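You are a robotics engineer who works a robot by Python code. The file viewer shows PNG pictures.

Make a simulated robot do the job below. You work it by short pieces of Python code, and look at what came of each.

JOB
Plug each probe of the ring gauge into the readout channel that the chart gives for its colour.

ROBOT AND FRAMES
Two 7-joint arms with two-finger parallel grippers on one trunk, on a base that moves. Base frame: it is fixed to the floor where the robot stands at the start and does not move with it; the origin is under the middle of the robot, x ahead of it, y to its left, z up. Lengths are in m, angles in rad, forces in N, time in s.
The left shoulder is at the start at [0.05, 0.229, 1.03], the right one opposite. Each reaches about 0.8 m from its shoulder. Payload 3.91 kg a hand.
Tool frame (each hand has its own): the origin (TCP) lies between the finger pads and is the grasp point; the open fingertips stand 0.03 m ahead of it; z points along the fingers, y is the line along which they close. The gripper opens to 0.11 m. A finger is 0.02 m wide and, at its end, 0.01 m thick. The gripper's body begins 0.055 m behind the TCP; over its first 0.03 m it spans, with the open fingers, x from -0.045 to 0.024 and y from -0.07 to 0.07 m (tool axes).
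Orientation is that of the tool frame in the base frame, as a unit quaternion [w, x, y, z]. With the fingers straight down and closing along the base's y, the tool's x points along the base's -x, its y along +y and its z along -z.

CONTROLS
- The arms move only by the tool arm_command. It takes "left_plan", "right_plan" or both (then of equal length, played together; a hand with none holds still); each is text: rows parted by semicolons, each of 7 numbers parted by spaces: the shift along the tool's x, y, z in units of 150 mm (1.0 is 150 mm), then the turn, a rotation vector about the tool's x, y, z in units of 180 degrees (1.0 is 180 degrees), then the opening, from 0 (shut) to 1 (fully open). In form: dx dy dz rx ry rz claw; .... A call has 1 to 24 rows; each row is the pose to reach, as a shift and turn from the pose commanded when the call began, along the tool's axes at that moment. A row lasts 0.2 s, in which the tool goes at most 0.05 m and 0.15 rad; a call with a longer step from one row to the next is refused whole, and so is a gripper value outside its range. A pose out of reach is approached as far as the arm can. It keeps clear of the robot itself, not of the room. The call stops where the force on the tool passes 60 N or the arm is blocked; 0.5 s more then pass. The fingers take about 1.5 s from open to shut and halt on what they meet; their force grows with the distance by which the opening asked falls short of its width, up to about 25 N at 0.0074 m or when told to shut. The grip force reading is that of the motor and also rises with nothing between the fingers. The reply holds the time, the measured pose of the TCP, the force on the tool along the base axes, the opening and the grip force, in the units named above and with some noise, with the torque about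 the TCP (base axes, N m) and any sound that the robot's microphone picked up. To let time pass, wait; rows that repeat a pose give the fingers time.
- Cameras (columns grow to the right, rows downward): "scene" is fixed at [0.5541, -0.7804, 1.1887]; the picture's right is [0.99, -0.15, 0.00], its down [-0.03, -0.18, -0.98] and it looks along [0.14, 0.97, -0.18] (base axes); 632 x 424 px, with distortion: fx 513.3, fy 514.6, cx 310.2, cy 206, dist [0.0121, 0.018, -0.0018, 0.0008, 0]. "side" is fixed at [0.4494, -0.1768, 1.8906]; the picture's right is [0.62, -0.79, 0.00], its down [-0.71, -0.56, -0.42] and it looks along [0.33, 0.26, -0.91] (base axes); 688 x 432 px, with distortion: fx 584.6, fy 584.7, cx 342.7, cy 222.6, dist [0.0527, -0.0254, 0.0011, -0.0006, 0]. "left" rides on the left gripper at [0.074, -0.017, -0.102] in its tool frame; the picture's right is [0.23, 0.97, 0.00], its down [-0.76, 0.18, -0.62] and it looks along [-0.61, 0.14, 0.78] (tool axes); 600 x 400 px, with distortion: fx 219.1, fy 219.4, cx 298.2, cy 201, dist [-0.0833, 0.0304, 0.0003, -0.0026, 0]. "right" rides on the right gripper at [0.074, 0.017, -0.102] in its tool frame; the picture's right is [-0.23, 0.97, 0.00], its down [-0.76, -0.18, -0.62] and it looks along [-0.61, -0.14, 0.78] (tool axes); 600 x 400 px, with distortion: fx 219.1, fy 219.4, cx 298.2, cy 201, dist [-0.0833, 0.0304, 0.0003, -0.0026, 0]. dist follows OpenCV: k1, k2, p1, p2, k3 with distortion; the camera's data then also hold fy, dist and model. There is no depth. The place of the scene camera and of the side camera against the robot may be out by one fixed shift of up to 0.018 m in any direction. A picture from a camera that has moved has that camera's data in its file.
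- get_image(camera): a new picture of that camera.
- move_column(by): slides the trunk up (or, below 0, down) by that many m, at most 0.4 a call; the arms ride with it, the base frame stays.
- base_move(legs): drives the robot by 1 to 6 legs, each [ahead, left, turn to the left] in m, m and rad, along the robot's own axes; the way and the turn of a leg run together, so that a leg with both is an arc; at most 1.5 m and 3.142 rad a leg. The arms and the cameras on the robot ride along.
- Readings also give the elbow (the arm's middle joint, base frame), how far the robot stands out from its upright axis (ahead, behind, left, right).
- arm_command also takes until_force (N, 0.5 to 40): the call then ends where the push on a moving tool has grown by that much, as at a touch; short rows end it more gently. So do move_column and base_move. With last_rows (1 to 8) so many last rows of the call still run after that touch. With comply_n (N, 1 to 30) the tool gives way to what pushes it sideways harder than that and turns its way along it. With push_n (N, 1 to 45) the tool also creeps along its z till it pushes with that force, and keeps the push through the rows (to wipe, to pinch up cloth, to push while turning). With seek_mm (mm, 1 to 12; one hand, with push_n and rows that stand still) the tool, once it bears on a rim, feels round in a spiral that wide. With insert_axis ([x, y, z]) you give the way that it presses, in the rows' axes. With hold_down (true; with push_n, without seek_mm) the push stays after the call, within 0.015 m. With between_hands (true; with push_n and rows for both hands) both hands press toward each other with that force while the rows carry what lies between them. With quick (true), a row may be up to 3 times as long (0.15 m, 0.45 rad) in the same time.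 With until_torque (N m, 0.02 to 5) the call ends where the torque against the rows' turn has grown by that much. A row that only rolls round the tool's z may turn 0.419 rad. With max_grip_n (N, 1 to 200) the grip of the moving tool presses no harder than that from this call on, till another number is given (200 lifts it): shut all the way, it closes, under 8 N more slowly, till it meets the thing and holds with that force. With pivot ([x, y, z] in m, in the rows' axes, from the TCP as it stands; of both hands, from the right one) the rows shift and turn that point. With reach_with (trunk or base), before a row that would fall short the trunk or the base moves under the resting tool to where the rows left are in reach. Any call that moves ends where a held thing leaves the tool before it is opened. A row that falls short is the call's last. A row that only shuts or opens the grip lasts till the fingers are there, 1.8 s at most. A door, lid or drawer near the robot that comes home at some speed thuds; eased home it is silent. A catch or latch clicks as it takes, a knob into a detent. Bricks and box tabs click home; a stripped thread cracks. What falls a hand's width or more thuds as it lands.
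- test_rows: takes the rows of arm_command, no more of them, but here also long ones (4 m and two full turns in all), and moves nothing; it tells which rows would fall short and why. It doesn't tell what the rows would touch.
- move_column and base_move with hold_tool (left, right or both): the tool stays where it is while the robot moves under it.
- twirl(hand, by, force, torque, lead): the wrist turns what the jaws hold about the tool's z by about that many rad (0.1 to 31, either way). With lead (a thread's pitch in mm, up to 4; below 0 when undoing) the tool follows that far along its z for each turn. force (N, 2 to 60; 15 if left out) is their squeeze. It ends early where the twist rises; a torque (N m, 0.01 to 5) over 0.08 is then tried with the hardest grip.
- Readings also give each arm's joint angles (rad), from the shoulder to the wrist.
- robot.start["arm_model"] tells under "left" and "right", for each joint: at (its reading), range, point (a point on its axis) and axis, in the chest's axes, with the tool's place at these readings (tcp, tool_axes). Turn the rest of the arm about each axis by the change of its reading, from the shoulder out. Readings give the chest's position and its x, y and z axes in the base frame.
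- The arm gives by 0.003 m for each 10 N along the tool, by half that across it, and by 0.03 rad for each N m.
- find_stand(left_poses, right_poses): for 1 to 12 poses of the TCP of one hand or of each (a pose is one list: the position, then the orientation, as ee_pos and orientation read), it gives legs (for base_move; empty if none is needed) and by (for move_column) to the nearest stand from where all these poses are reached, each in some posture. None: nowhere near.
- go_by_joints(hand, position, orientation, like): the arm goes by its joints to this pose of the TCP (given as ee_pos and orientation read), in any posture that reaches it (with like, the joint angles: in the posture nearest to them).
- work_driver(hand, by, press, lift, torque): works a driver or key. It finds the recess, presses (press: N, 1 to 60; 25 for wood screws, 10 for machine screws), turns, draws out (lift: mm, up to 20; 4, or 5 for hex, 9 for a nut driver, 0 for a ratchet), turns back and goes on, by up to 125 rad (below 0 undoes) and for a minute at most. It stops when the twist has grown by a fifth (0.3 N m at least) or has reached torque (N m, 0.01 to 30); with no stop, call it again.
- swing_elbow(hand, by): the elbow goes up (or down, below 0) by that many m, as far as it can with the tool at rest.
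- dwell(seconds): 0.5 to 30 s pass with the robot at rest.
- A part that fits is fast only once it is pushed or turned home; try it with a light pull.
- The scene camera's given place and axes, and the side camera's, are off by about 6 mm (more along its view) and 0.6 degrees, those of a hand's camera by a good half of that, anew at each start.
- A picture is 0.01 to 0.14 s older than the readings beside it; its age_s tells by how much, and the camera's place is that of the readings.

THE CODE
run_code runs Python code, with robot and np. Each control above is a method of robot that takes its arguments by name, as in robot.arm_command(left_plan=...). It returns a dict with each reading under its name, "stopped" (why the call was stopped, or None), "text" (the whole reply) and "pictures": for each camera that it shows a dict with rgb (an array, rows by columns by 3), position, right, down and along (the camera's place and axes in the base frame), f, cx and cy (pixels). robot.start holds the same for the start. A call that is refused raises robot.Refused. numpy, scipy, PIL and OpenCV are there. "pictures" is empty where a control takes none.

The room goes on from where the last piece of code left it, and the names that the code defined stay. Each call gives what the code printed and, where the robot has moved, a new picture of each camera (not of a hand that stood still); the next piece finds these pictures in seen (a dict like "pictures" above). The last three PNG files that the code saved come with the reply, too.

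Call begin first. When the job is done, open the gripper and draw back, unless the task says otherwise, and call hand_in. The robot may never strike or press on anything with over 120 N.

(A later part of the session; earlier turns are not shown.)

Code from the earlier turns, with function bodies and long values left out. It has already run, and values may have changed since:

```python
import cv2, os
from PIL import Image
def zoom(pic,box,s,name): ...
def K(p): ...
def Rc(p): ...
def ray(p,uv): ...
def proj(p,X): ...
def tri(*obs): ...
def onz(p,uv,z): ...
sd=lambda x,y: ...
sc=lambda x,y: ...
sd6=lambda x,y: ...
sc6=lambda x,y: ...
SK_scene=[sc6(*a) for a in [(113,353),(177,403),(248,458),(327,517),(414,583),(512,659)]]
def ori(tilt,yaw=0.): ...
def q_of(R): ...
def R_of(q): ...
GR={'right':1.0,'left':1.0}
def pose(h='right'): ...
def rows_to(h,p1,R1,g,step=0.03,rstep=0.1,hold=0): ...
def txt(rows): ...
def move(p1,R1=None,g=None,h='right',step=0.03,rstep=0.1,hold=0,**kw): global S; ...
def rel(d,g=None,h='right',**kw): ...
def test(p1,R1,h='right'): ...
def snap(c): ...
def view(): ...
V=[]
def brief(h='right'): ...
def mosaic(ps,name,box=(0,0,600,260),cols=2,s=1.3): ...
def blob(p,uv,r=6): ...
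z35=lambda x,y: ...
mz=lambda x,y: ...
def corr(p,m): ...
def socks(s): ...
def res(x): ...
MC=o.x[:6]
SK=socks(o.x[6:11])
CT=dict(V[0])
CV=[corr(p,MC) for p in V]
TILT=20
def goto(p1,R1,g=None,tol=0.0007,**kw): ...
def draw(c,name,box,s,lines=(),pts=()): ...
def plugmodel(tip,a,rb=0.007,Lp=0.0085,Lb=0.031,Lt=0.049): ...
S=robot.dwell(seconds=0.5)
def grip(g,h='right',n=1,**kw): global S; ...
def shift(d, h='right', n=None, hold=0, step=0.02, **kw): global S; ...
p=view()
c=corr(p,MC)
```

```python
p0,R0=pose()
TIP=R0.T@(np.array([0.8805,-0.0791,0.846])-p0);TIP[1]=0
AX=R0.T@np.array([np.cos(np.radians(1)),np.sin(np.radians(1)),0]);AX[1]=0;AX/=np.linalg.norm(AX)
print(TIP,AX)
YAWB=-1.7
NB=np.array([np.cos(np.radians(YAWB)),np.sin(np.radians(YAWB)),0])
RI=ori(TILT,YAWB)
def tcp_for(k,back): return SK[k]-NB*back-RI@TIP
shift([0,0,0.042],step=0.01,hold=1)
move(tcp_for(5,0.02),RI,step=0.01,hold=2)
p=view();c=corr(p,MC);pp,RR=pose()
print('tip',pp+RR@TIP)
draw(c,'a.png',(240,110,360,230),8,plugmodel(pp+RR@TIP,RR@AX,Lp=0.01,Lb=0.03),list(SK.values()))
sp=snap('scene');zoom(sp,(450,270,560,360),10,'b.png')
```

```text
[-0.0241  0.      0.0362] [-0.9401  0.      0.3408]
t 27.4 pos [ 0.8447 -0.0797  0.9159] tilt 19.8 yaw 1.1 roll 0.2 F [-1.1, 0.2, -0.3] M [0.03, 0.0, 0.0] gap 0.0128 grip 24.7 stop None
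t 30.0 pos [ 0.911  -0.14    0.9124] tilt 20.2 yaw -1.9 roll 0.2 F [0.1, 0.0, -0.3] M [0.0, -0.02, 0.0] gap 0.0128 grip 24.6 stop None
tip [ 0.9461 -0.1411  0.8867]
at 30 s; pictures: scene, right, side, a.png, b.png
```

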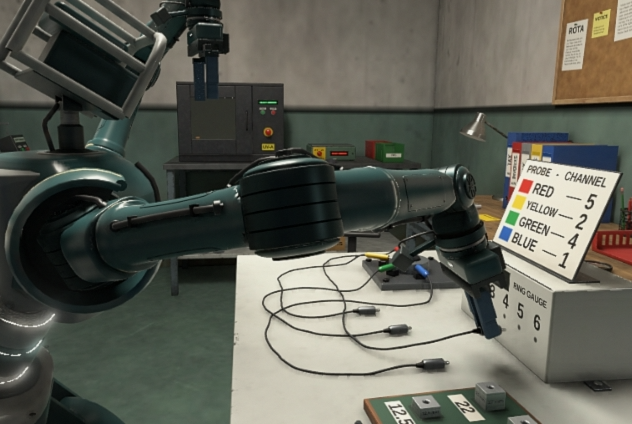

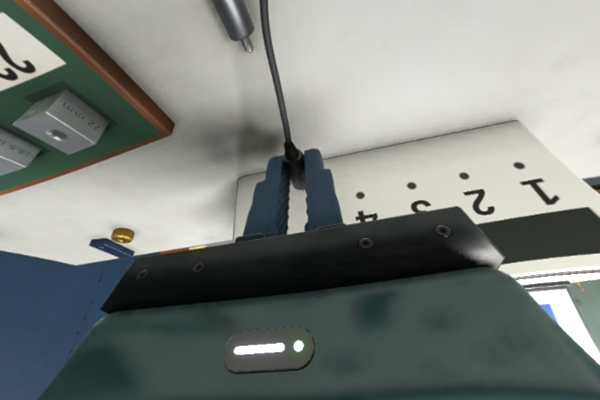

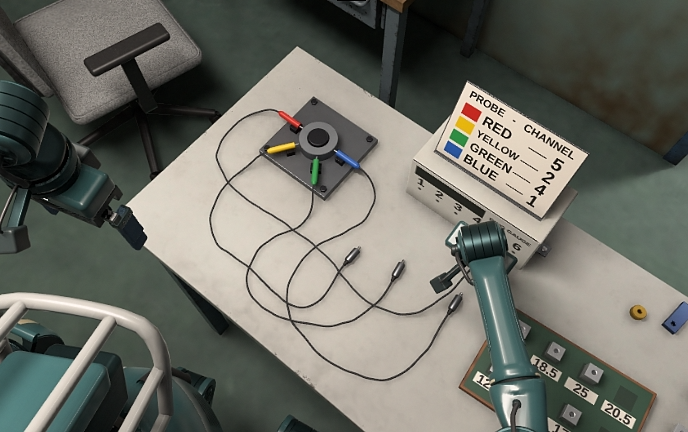

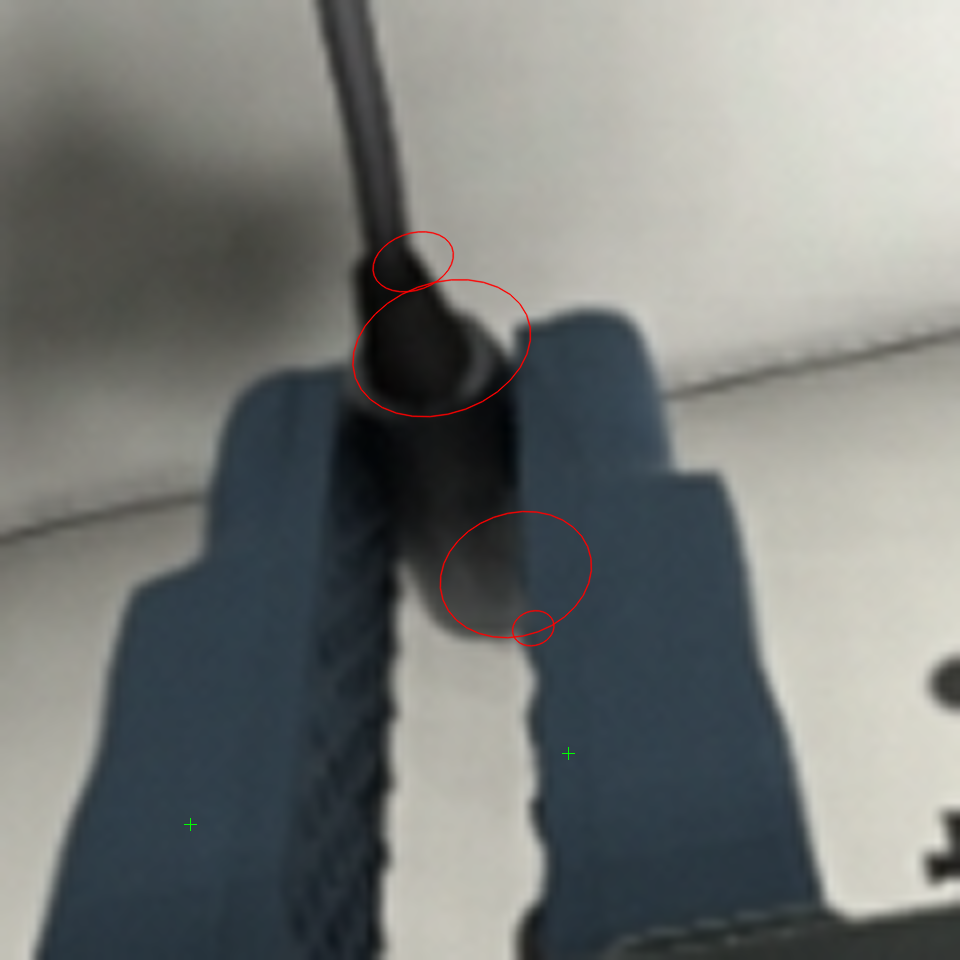

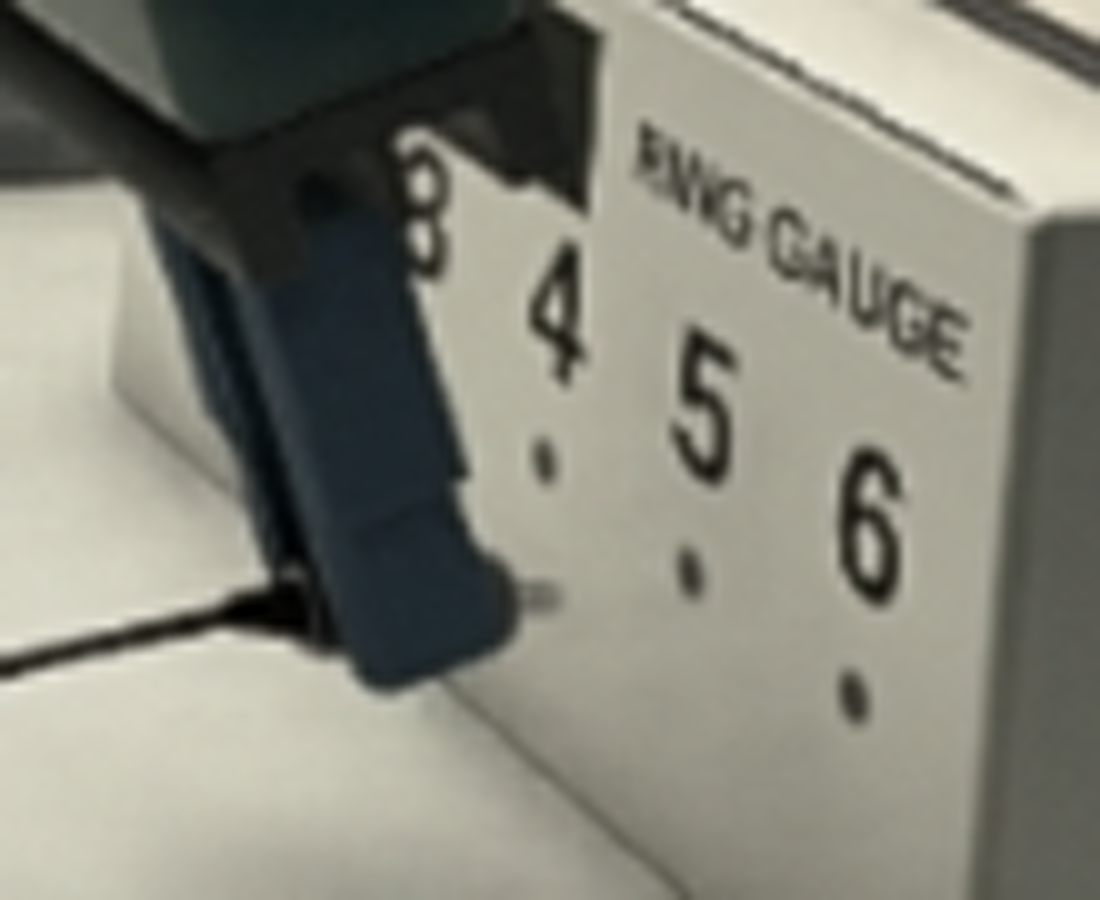

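```python
z8=lambda x,y:((x+.5)/8-.5+240,(y+.5)/8-.5+110)
CF=corr(CT,MC)
for n,uv in [('Linner',(342,368)),('Rinner',(517,328))]:
    o_,d=ray(CF,z8(*uv));print(n,o_+d*(0.0295-o_[2])/d[2])
o_,d=ray(CF,z8(385,272));X=TIP-AX*0.049;print('boot',o_+d*((X-o_)@d),X)
o_,d=ray(CF,z8(422,358));X=TIP-AX*0.040;print('rear',o_+d*((X-o_)@d),X)
def sock_err(p,ks):
    pp,RR=p['tcp'],p['R']
    c=dict(p);c['position']=pp+RR@CF['position'];c['right'],c['down'],c['along']=(RR@Rc(CF)).T
    out=[]
    for k in ks:
        b=blob(p,proj(c,SK[k])[0],6);o_,d=ray(c,b);X=o_+d*((SK[k]-o_)@NB)/(d@NB);out.append(X-SK[k]);print(k,(X-SK[k])*1000)
    return np.array(out)
sock_err(p,[1,2,3,4]);
```

```text
Linner [ 0.0103 -0.0078  0.0295]
Rinner [0.0105 0.007  0.0295]
boot [ 0.0219 -0.0007  0.0194] [0.0219 0.     0.0195]
rear [ 0.0131 -0.0002  0.0224] [0.0135 0.     0.0226]
1 [0.0472 1.5911 1.0138]
2 [0.0421 1.4191 0.9579]
3 [0.038  1.2814 0.8394]
4 [0.0347 1.1675 0.8033]
at 30 s; pictures: none, as the robot has not moved
```

```python
def avg_pose(n=1):
    return pose()
def check(k,ks):
    p=view();pp,RR=pose()
    e=sock_err(p,ks).mean(0)
    tip=pp+RR@(TIP+[0,-0.0004,0]);d=SK[k]+e-tip
    lat=d-NB*(d@NB)
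    print('tip',tip,'to go along %.1f mm, lateral'%(1000*d@NB),lat*1000)
    sp=snap('scene');u,v=np.round(SK_scene[k-1]).astype(int);zoom(sp,(u-50,v-35,u+30,v+25),12,'b.png')
    return d@NB,lat
shift(NB*0.016+[0,0.0011,0.0023],step=0.005,hold=2)
check(5,[2,3,4]);
```

```text
t 31.2 pos [ 0.9277 -0.1392  0.9132] tilt 20.0 yaw -2.0 roll 0.1 F [1.1, 0.2, 0.8] M [0.02, 0.01, 0.03] gap 0.0128 grip 24.7 stop None
2 [ 0.0447  1.5058 -0.5051]
3 [ 0.0444  1.4975 -0.4908]
4 [ 0.0454  1.5301 -0.3964]
tip [ 0.9627 -0.1407  0.8875] to go along 4.0 mm, lateral [0.0072 0.2439 0.2902]
at 31 s; pictures: scene, right, side, b.png
```

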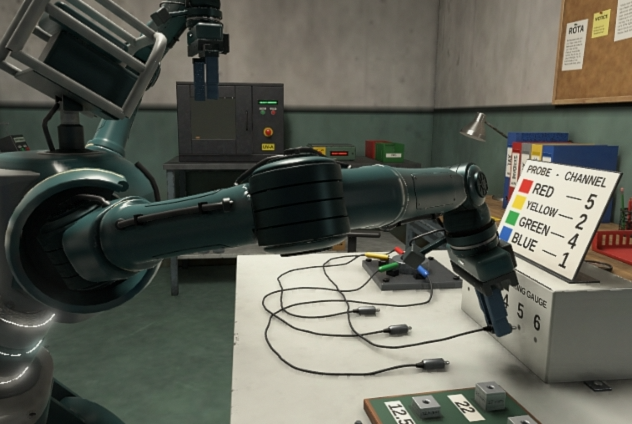

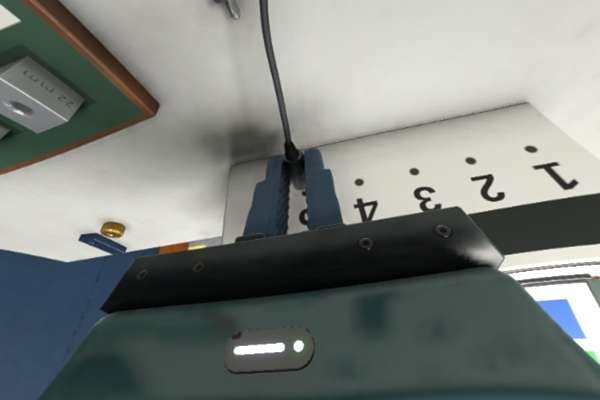

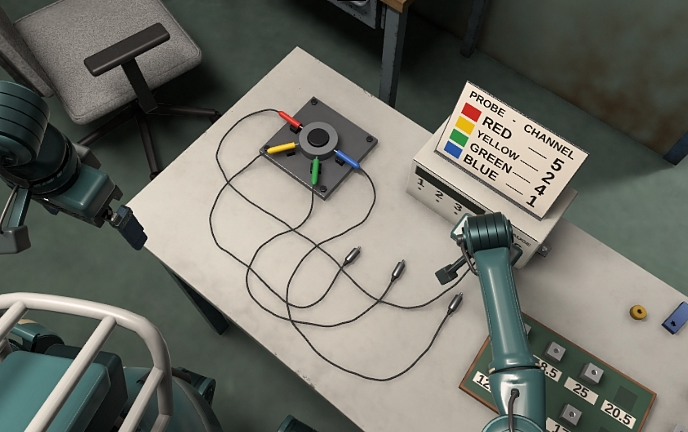

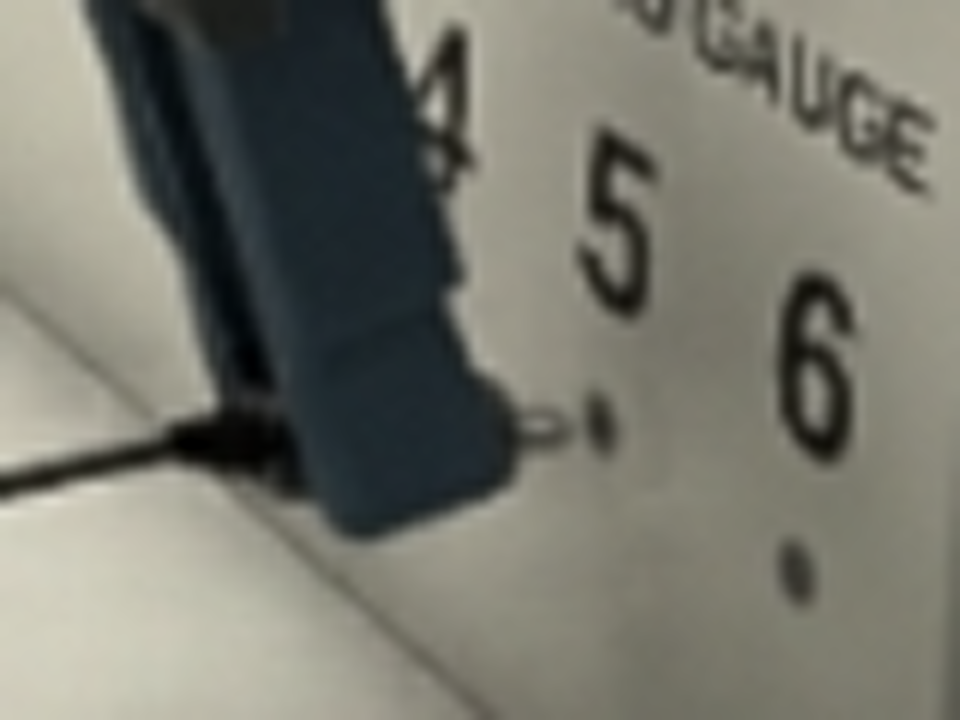

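```python
shift(NB*0.016+[0,0.0002,0.0004],n=20,until_force=6)
S=robot.dwell(seconds=0.5);brief()
check(5,[2,3,4]);
```

```text
t 34.3 pos [ 0.9354 -0.1399  0.9137] tilt 20.0 yaw -1.9 roll 0.2 F [-1.3, 0.9, -0.4] M [0.01, 0.03, 0.02] gap 0.0128 grip 25.4 stop stopped in row 13 (right hand): the force on the tool changed by as much as was asked; the commanded pose now lies on the row's line, as far along as the tool got
    ["stopped in row 13 (right hand): the force on the tool changed by as much as was asked; the commanded pose now lies on the row's line, as far along as the tool got"]
t 34.8 pos [ 0.9353 -0.14    0.9137] tilt 20.0 yaw -1.9 roll 0.2 F [1.2, 2.5, 0.2] M [0.02, 0.01, 0.09] gap 0.0128 grip 24.6 stop None
2 [ 0.0141  0.4749 -0.0907]
3 [ 0.0154  0.5184 -0.1671]
4 [ 0.0144  0.4843 -0.1756]
tip [ 0.9703 -0.1415  0.888 ] to go along -3.6 mm, lateral [-0.0078 -0.2636  0.1116]
at 35 s; pictures: scene, right, side, b.png
```

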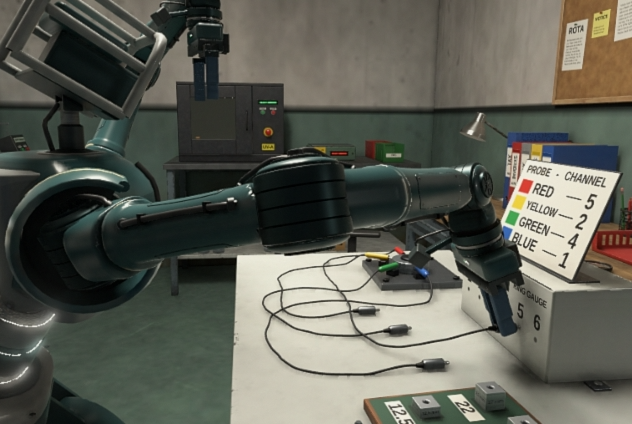

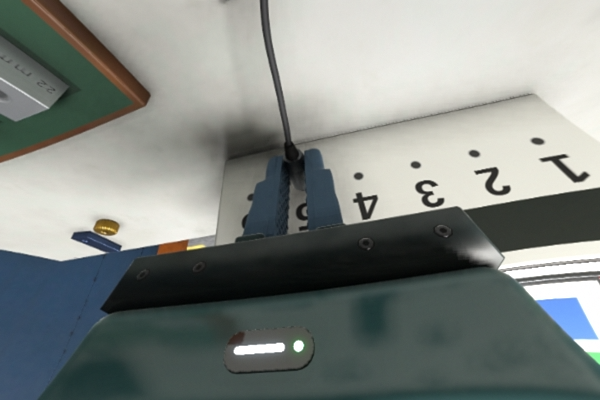

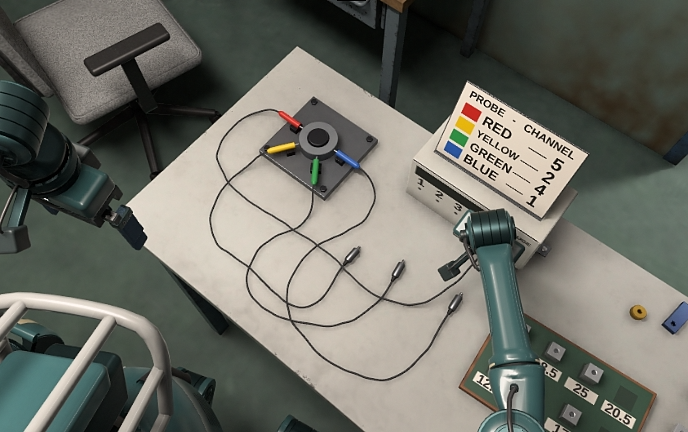

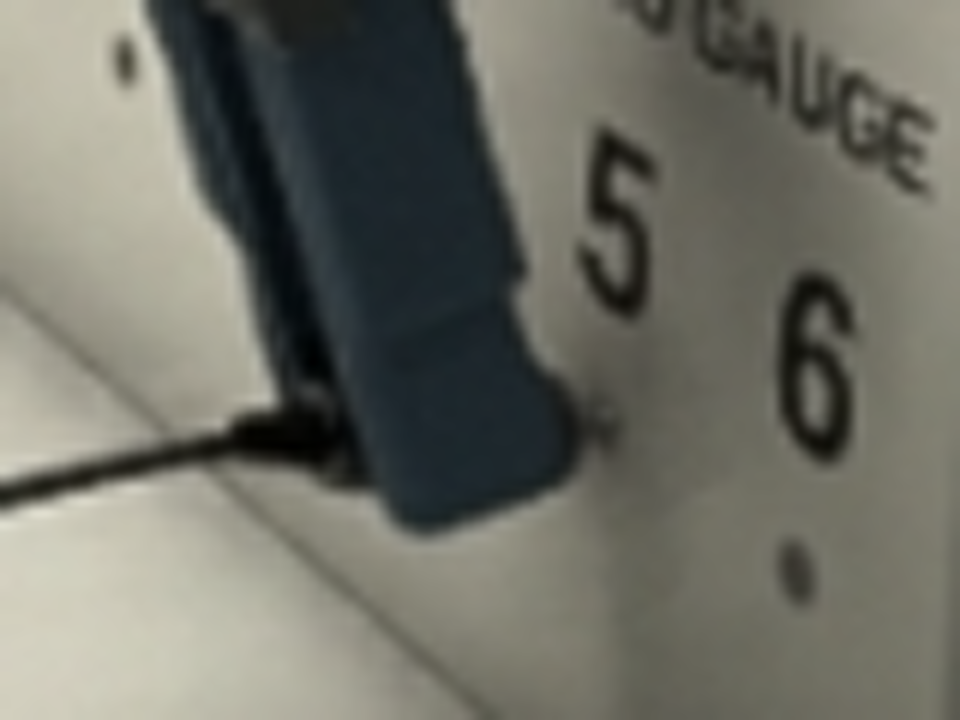

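```python
shift(NB*0.0015+[0,0.0004,0],n=2,hold=2)
for i in range(5):
    shift(NB*0.0015,n=2,hold=2)
    if S['right_contact_force'][0]<-14: break
check(5,[2,3,4]);
```

```text
t 35.7 pos [ 0.9354 -0.1401  0.9138] tilt 19.8 yaw -1.7 roll 0.3 F [-1.6, 2.3, -0.5] M [0.09, 0.05, 0.12] gap 0.0128 grip 24.8 stop None
t 36.6 pos [ 0.9357 -0.1401  0.9139] tilt 19.8 yaw -1.7 roll 0.3 F [-7.4, 2.4, 2.0] M [0.09, 0.13, 0.07] gap 0.0128 grip 25.2 stop None
t 37.5 pos [ 0.9353 -0.1393  0.9142] tilt 19.5 yaw -1.7 roll 0.1 F [-8.0, 0.8, 0.1] M [0.02, 0.22, 0.04] gap 0.0128 grip 25.6 stop None
t 38.4 pos [ 0.9374 -0.1403  0.9153] tilt 19.3 yaw -2.0 roll 0.1 F [-10.3, -0.2, 1.2] M [-0.01, 0.21, -0.05] gap 0.0128 grip 24.9 stop None
t 39.3 pos [ 0.9388 -0.1394  0.9148] tilt 19.5 yaw -1.8 roll 0.1 F [-8.5, 2.0, 0.0] M [0.02, 0.21, 0.02] gap 0.0128 grip 25.2 stop None
t 40.2 pos [ 0.9409 -0.14    0.9152] tilt 19.5 yaw -1.8 roll 0.1 F [-9.6, 1.2, -0.1] M [0.05, 0.22, 0.06] gap 0.0128 grip 24.6 stop None
    ['heard: snap']
2 [0.0176 0.5932 1.0068]
3 [0.017  0.5726 1.0458]
4 [0.0173 0.5837 1.1131]
tip [ 0.9757 -0.1415  0.8891] to go along -8.9 mm, lateral [-0.0099 -0.3331  0.165 ]
at 40 s; pictures: scene, right, side, b.png
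```

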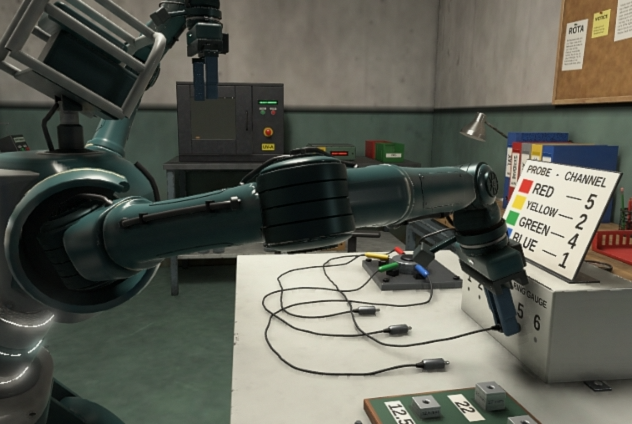

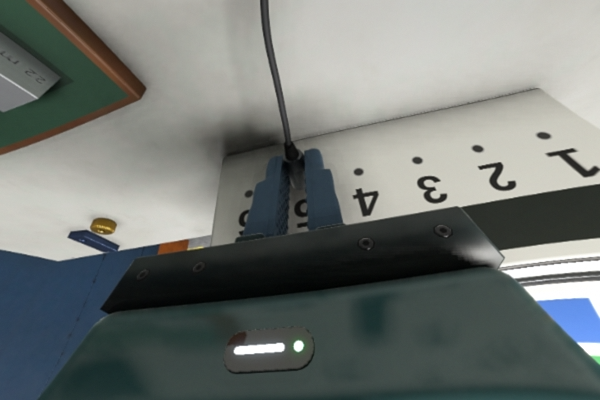

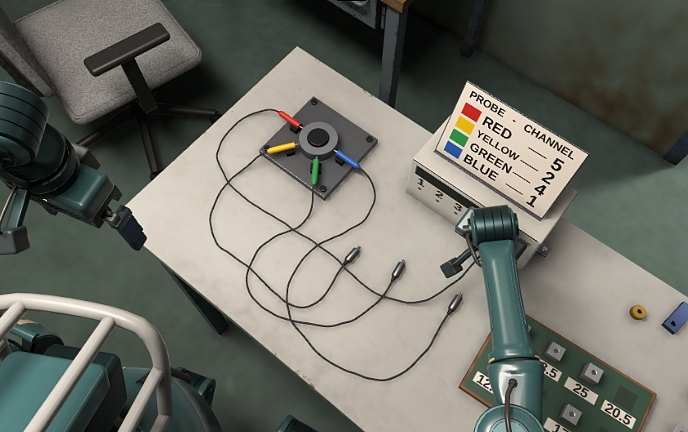

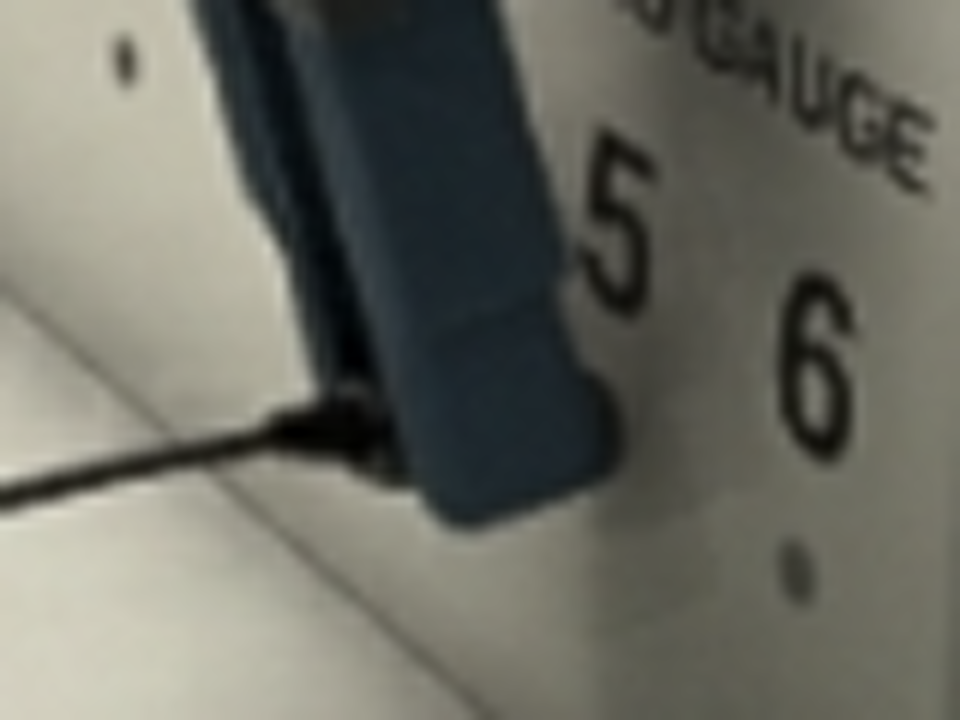

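```python
for i in range(4):
    shift(NB*0.001,n=2,hold=2)
    if S['right_contact_force'][0]<-14: break
print('pull back')
for i in range(8):
    shift(-NB*0.0008,n=1,hold=2)
    if S['right_contact_force'][0]>2.0: break
check(5,[2,3,4]);
```

```text
t 41.1 pos [ 0.9419 -0.1397  0.9153] tilt 19.3 yaw -1.8 roll 0.1 F [-10.4, 1.0, 0.7] M [0.03, 0.24, 0.02] gap 0.0128 grip 25.4 stop None
t 42.0 pos [ 0.9419 -0.1397  0.9153] tilt 19.5 yaw -1.8 roll 0.1 F [-12.1, 1.6, 2.4] M [0.02, 0.21, 0.01] gap 0.0128 grip 25.0 stop None
t 42.9 pos [ 0.9419 -0.1396  0.9153] tilt 19.2 yaw -2.0 roll -0.0 F [-14.8, -0.1, 3.4] M [-0.01, 0.25, -0.02] gap 0.0128 grip 24.6 stop None
pull back
t 43.6 pos [ 0.9419 -0.1397  0.9153] tilt 19.3 yaw -1.8 roll 0.1 F [-11.7, 0.6, 2.4] M [0.0, 0.19, 0.0] gap 0.0128 grip 24.4 stop None
t 44.3 pos [ 0.9419 -0.1397  0.9153] tilt 19.3 yaw -1.8 roll 0.1 F [-13.1, 1.2, 2.4] M [0.03, 0.22, 0.04] gap 0.0128 grip 24.8 stop None
t 45.0 pos [ 0.9418 -0.1397  0.9152] tilt 19.6 yaw -1.8 roll 0.1 F [-10.3, 1.2, 1.9] M [0.02, 0.2, 0.03] gap 0.0128 grip 25.2 stop None
t 45.7 pos [ 0.9417 -0.1397  0.9151] tilt 19.7 yaw -1.9 roll -0.0 F [-7.6, 1.0, 2.3] M [0.04, 0.11, 0.07] gap 0.0128 grip 24.7 stop None
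t 46.4 pos [ 0.9417 -0.1397  0.915 ] tilt 19.9 yaw -1.8 roll -0.0 F [-5.0, 1.0, 2.1] M [0.03, 0.11, 0.04] gap 0.0128 grip 25.1 stop None
t 47.1 pos [ 0.9415 -0.1397  0.9148] tilt 20.3 yaw -1.7 roll 0.2 F [0.2, 0.4, 1.9] M [0.01, 0.0, 0.07] gap 0.0128 grip 24.8 stop None
t 47.8 pos [ 0.9415 -0.1397  0.9148] tilt 20.1 yaw -1.6 roll 0.2 F [0.3, 0.6, 0.3] M [0.04, -0.05, 0.02] gap 0.0128 grip 25.6 stop None
t 48.5 pos [ 0.9415 -0.1397  0.9148] tilt 20.4 yaw -1.7 roll 0.1 F [2.9, 0.0, 0.8] M [0.01, -0.08, 0.04] gap 0.0128 grip 24.7 stop None
2 [0.0287 0.9683 1.2953]
3 [0.027  0.9097 1.2998]
4 [0.0272 0.9171 1.3789]
tip [ 0.9767 -0.1411  0.8893] to go along -10.0 mm, lateral [-0.0109 -0.367   0.2584]
at 49 s; pictures: scene, side, b.png
```

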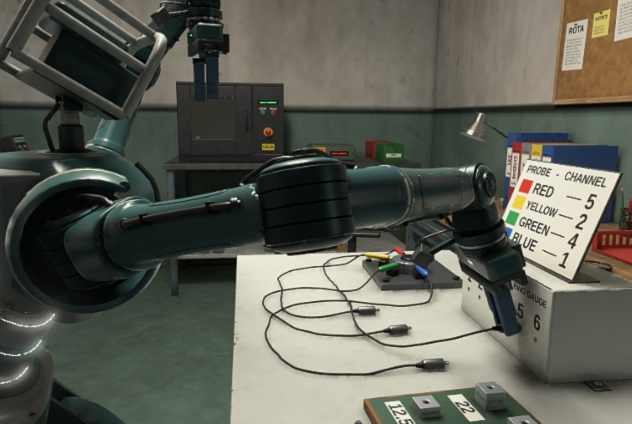

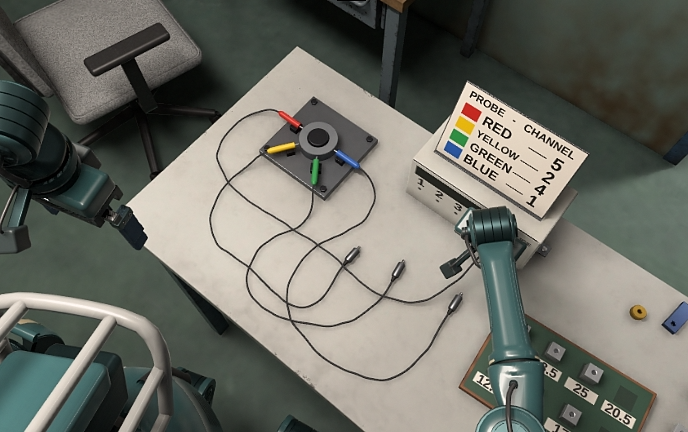

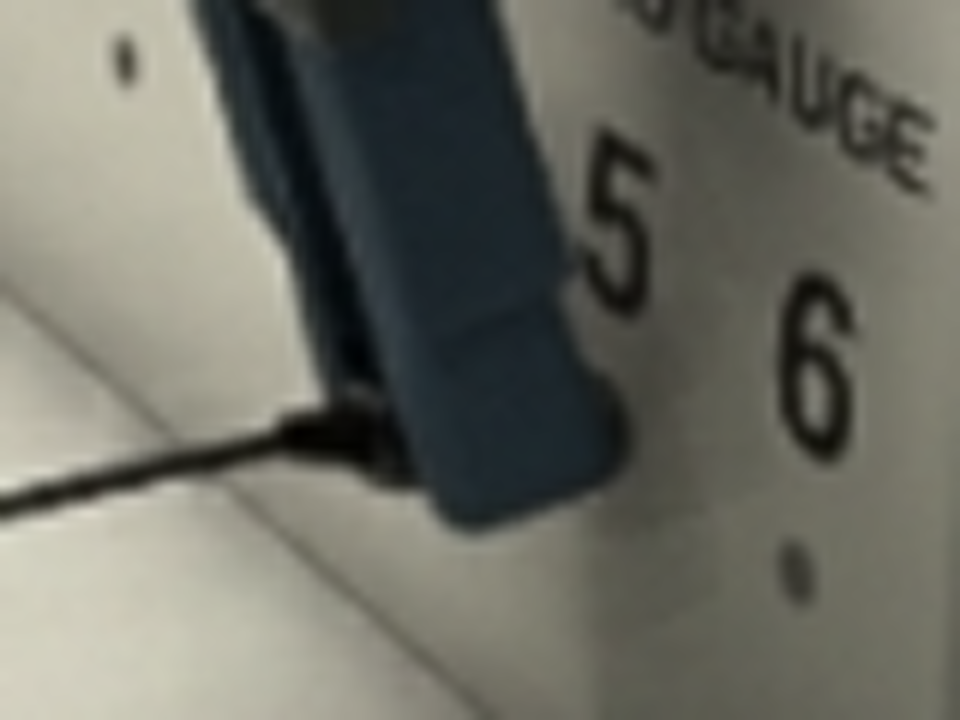

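```python
shift(NB*0.001,n=1,hold=1)
grip(0.28,n=2)
pp,RR=pose();shift(-RR[:,2]*0.05,step=0.012)
move([0.814,-0.034,0.93],ori(TILT,7),0.32,hold=1)
move([0.814,-0.034,0.897],ori(TILT,7),hold=2)
def cam(p):
    c=dict(p);c['position']=p['tcp']+p['R']@CF['position'];c['right'],c['down'],c['along']=(p['R']@Rc(CF)).T;return c
c=cam(view())
yv=lambda a:[np.cos(np.radians(a)),np.sin(np.radians(a)),0]
draw(c,'a.png',(240,80,360,200),8,plugmodel([0.8488,-0.0308,0.846],yv(7),Lp=0.01,Lb=0.03))
sp=snap('scene');zoom(sp,(340,270,560,390),6,'b.png')
```

```text
t 49.0 pos [ 0.9415 -0.1397  0.9148] tilt 20.0 yaw -1.9 roll -0.0 F [0.4, 0.4, -0.1] M [-0.02, -0.06, 0.01] gap 0.0128 grip 24.9 stop None
t 50.0 pos [ 0.9416 -0.1397  0.9148] tilt 20.0 yaw -1.9 roll -0.0 F [-0.1, -0.3, 0.5] M [0.01, -0.01, 0.01] gap 0.031 grip 0.0 stop None
t 51.4 pos [ 0.9229 -0.1398  0.9611] tilt 20.0 yaw -1.7 roll 0.1 F [0.3, 0.0, 0.1] M [-0.01, -0.01, 0.01] gap 0.031 grip 0.1 stop None
t 53.1 pos [ 0.8154 -0.0329  0.9305] tilt 20.0 yaw 7.0 roll -0.2 F [0.6, -0.7, 0.3] M [0.01, 0.01, 0.0] gap 0.035 grip 0.1 stop None
t 54.0 pos [ 0.8142 -0.034   0.8958] tilt 19.8 yaw 7.0 roll -0.1 F [-1.0, 0.0, 0.0] M [-0.01, 0.05, -0.03] gap 0.035 grip 0.1 stop None
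at 54 s; pictures: scene, right, side, a.png, b.png
```

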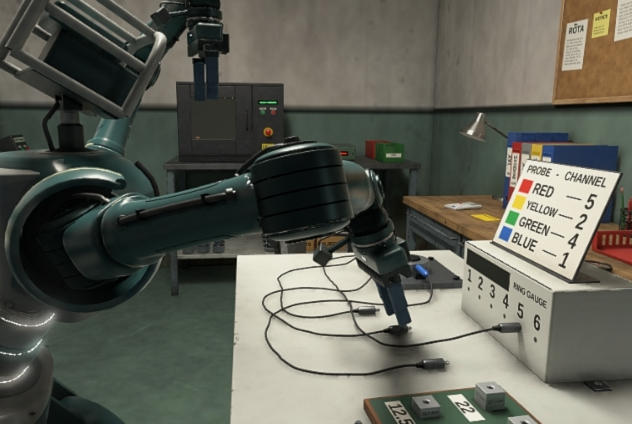

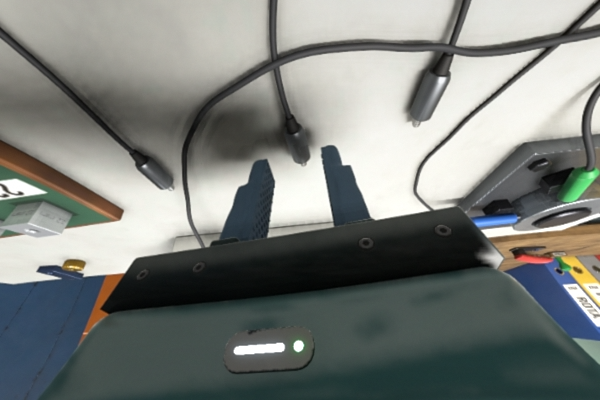

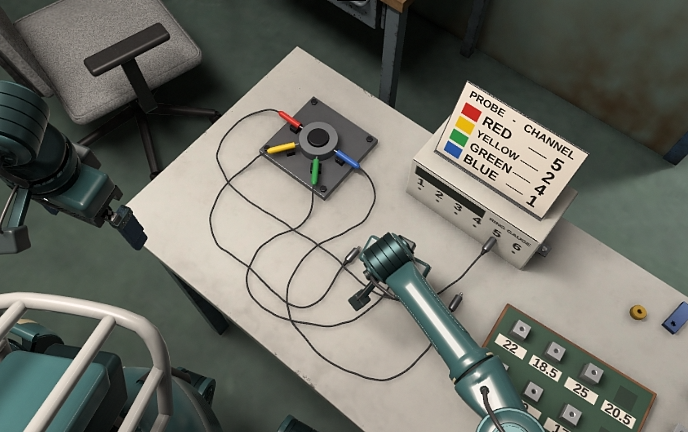

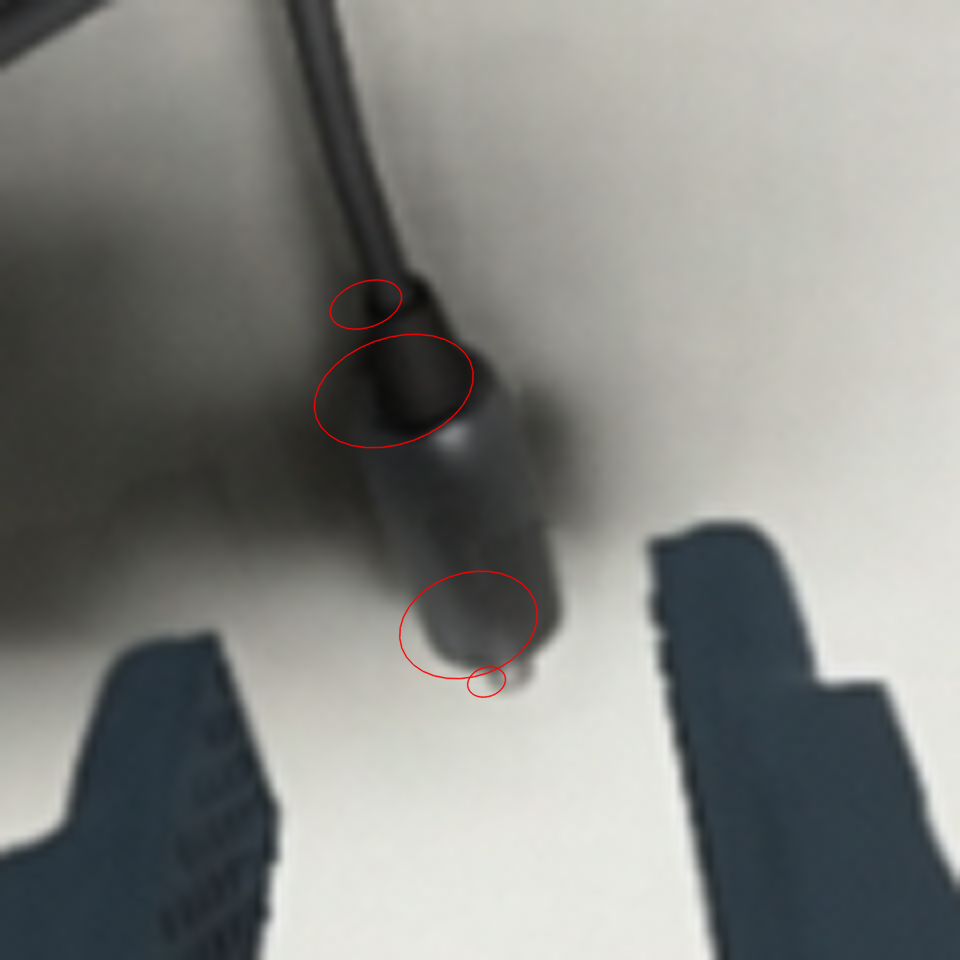

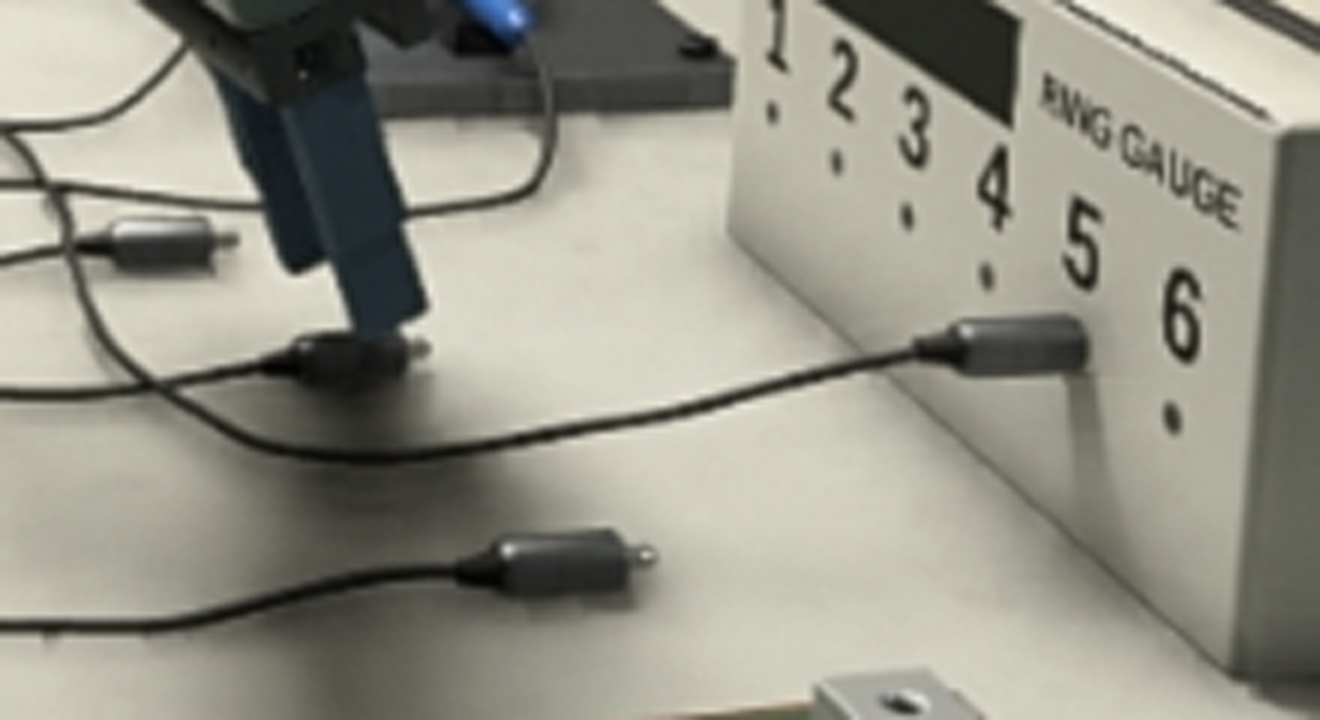

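```python
zz=lambda x,y:((x+.5)/8-.5+240,(y+.5)/8-.5+80)
t=onz(c,zz(508,676),0.846);b=onz(c,zz(398,297),0.846);print(t,b,np.linalg.norm(t-b))
def pick(t,b):
    a=(t-b)/np.linalg.norm(t-b);yaw=np.degrees(np.arctan2(a[1],a[0]));mid=(t+b)/2
    tip=mid+a*0.0245
    tgt=tip-a*0.0353+[0,0.0003,0];print('yaw',yaw,'tip',tip,'tcp',tgt)
    move([tgt[0],tgt[1],0.879],ori(TILT,yaw),step=0.01,hold=2)
    pp,RR=pose();e=tgt-pp
    shift([e[0]*0.6,e[1]*0.6,0.8716-pp[2]],n=7,hold=1,until_force=3)
    return tip,a
tipB,aB=pick(t,b)
c=cam(view());draw(c,'a.png',(240,110,360,230),8,plugmodel(tipB,aB,Lp=0.01,Lb=0.03))
```

```text
[ 0.8474 -0.0286  0.846 ] [ 0.7999 -0.0341  0.846 ] 0.04776882760883359
yaw 6.561524527541848 tip [ 0.848  -0.0285  0.846 ] tcp [ 0.8129 -0.0323  0.846 ]
t 54.9 pos [ 0.8132 -0.0314  0.8799] tilt 20.3 yaw 6.4 roll 0.1 F [0.3, -0.6, -0.9] M [0.02, -0.03, 0.01] gap 0.035 grip 0.0 stop None
t 56.7 pos [ 0.8122 -0.0334  0.8717] tilt 20.3 yaw 6.4 roll 0.1 F [0.2, -0.5, 1.9] M [-0.08, 0.0, -0.02] gap 0.0348 grip 0.0 stop None
at 57 s; pictures: scene, right, side, a.png
```

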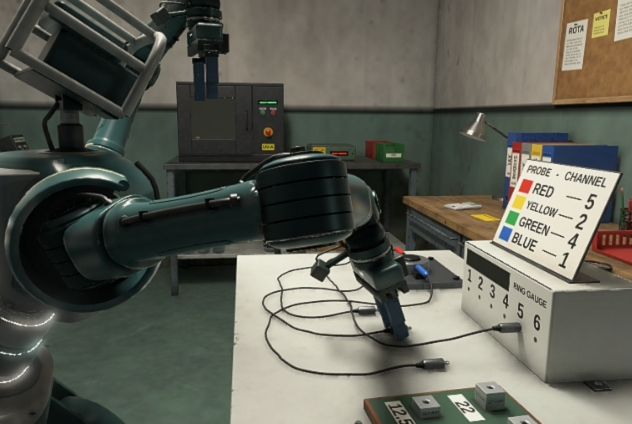

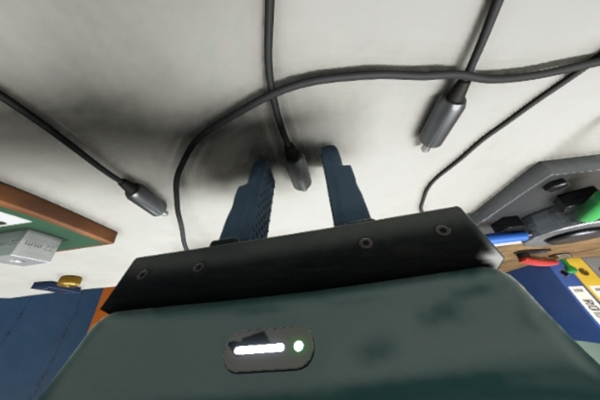

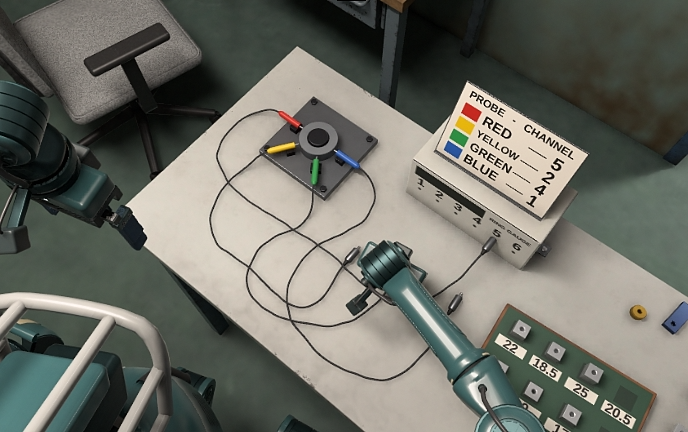

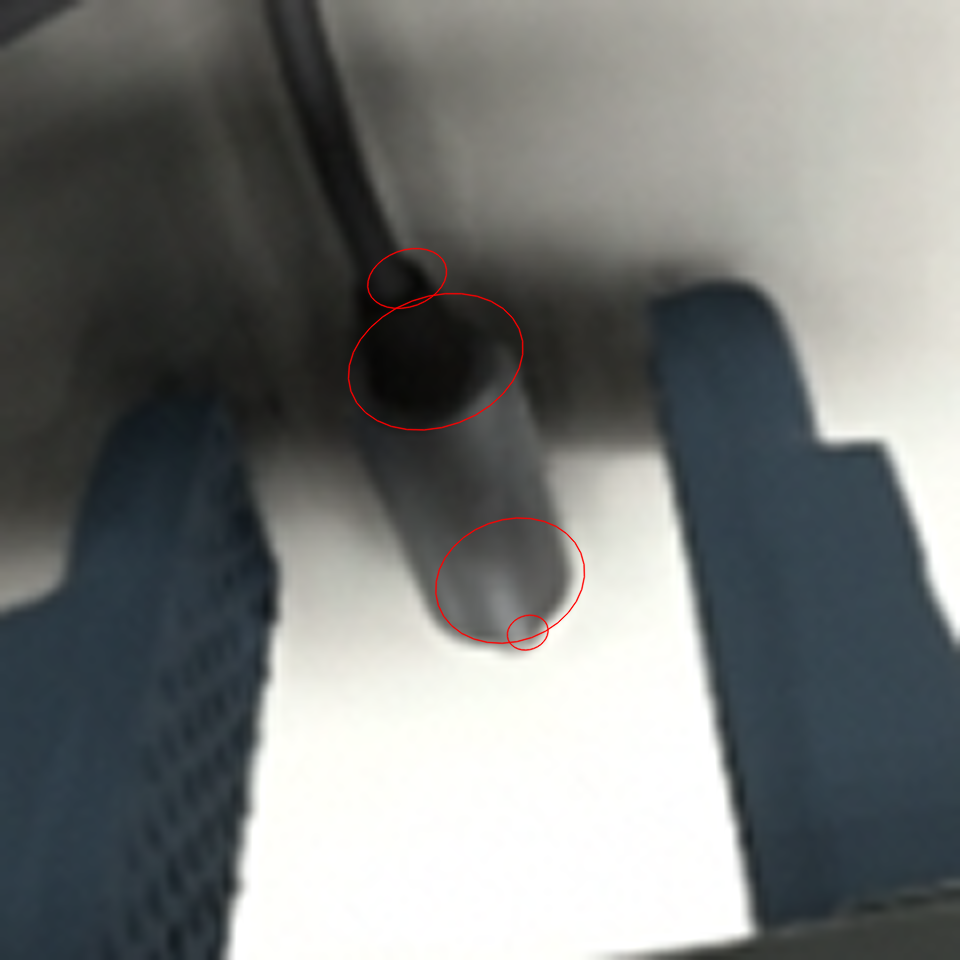

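```python
shift([0,0,0.0007],n=1,hold=1)
grip(0.17);grip(0.0,n=2)
def settip(tip,a):
    global TIP,AX
    p0,R0=pose()
    TIP=R0.T@(tip-p0);TIP[1]=0
    AX=R0.T@a;AX[1]=0;AX/=np.linalg.norm(AX);print('TIP',TIP,AX)
settip(tipB,aB)
shift([0.015,0,0.012],step=0.008)
move([0.875,-0.06,0.905],ori(TILT,0),step=0.01)
move(tcp_for(4,0.014)+[0,0.001,0.0005],RI,step=0.008,hold=2)
al,lat=check(4,[1,2,3])
c=cam(V[-1]);pp,RR=pose();draw(c,'a.png',(240,110,360,230),8,plugmodel(pp+RR@(TIP+[0,-.0004,0]),RR@AX,Lp=0.01,Lb=0.03))
```

```text
t 57.2 pos [ 0.8121 -0.0331  0.8727] tilt 20.3 yaw 6.4 roll 0.1 F [-0.1, 0.1, -0.6] M [0.01, 0.02, -0.02] gap 0.0348 grip 0.0 stop None
t 57.8 pos [ 0.8119 -0.0334  0.8727] tilt 20.2 yaw 6.4 roll -0.1 F [0.6, 0.2, 0.8] M [-0.06, -0.01, 0.01] gap 0.019 grip 0.1 stop None
t 58.6 pos [ 0.8131 -0.0329  0.8715] tilt 20.3 yaw 6.4 roll 0.1 F [0.1, -0.1, 1.1] M [0.0, -0.05, 0.0] gap 0.0125 grip 24.5 stop None
TIP [-0.0241  0.      0.0361] [-0.9378  0.      0.3471]
t 59.6 pos [ 0.829  -0.0325  0.8822] tilt 20.2 yaw 6.4 roll 0.0 F [-0.5, 0.4, -0.9] M [0.02, -0.01, -0.02] gap 0.0123 grip 24.8 stop None
t 61.3 pos [ 0.8755 -0.062   0.9085] tilt 20.0 yaw 0.4 roll 0.4 F [0.1, 0.1, 0.1] M [-0.01, -0.01, 0.0] gap 0.0123 grip 25.6 stop None
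t 63.4 pos [ 0.9161 -0.0972  0.9126] tilt 20.3 yaw -1.8 roll -0.3 F [0.0, 0.7, 0.4] M [0.02, 0.04, -0.01] gap 0.0123 grip 24.9 stop None
1 [0.017  0.5742 0.5377]
2 [0.0122 0.4114 0.3689]
3 [0.0091 0.3049 0.3011]
tip [ 0.9512 -0.0988  0.8871] to go along 16.6 mm, lateral [-0.016  -0.5397  1.5354]
at 64 s; pictures: scene, right, side, b.png, a.png
```

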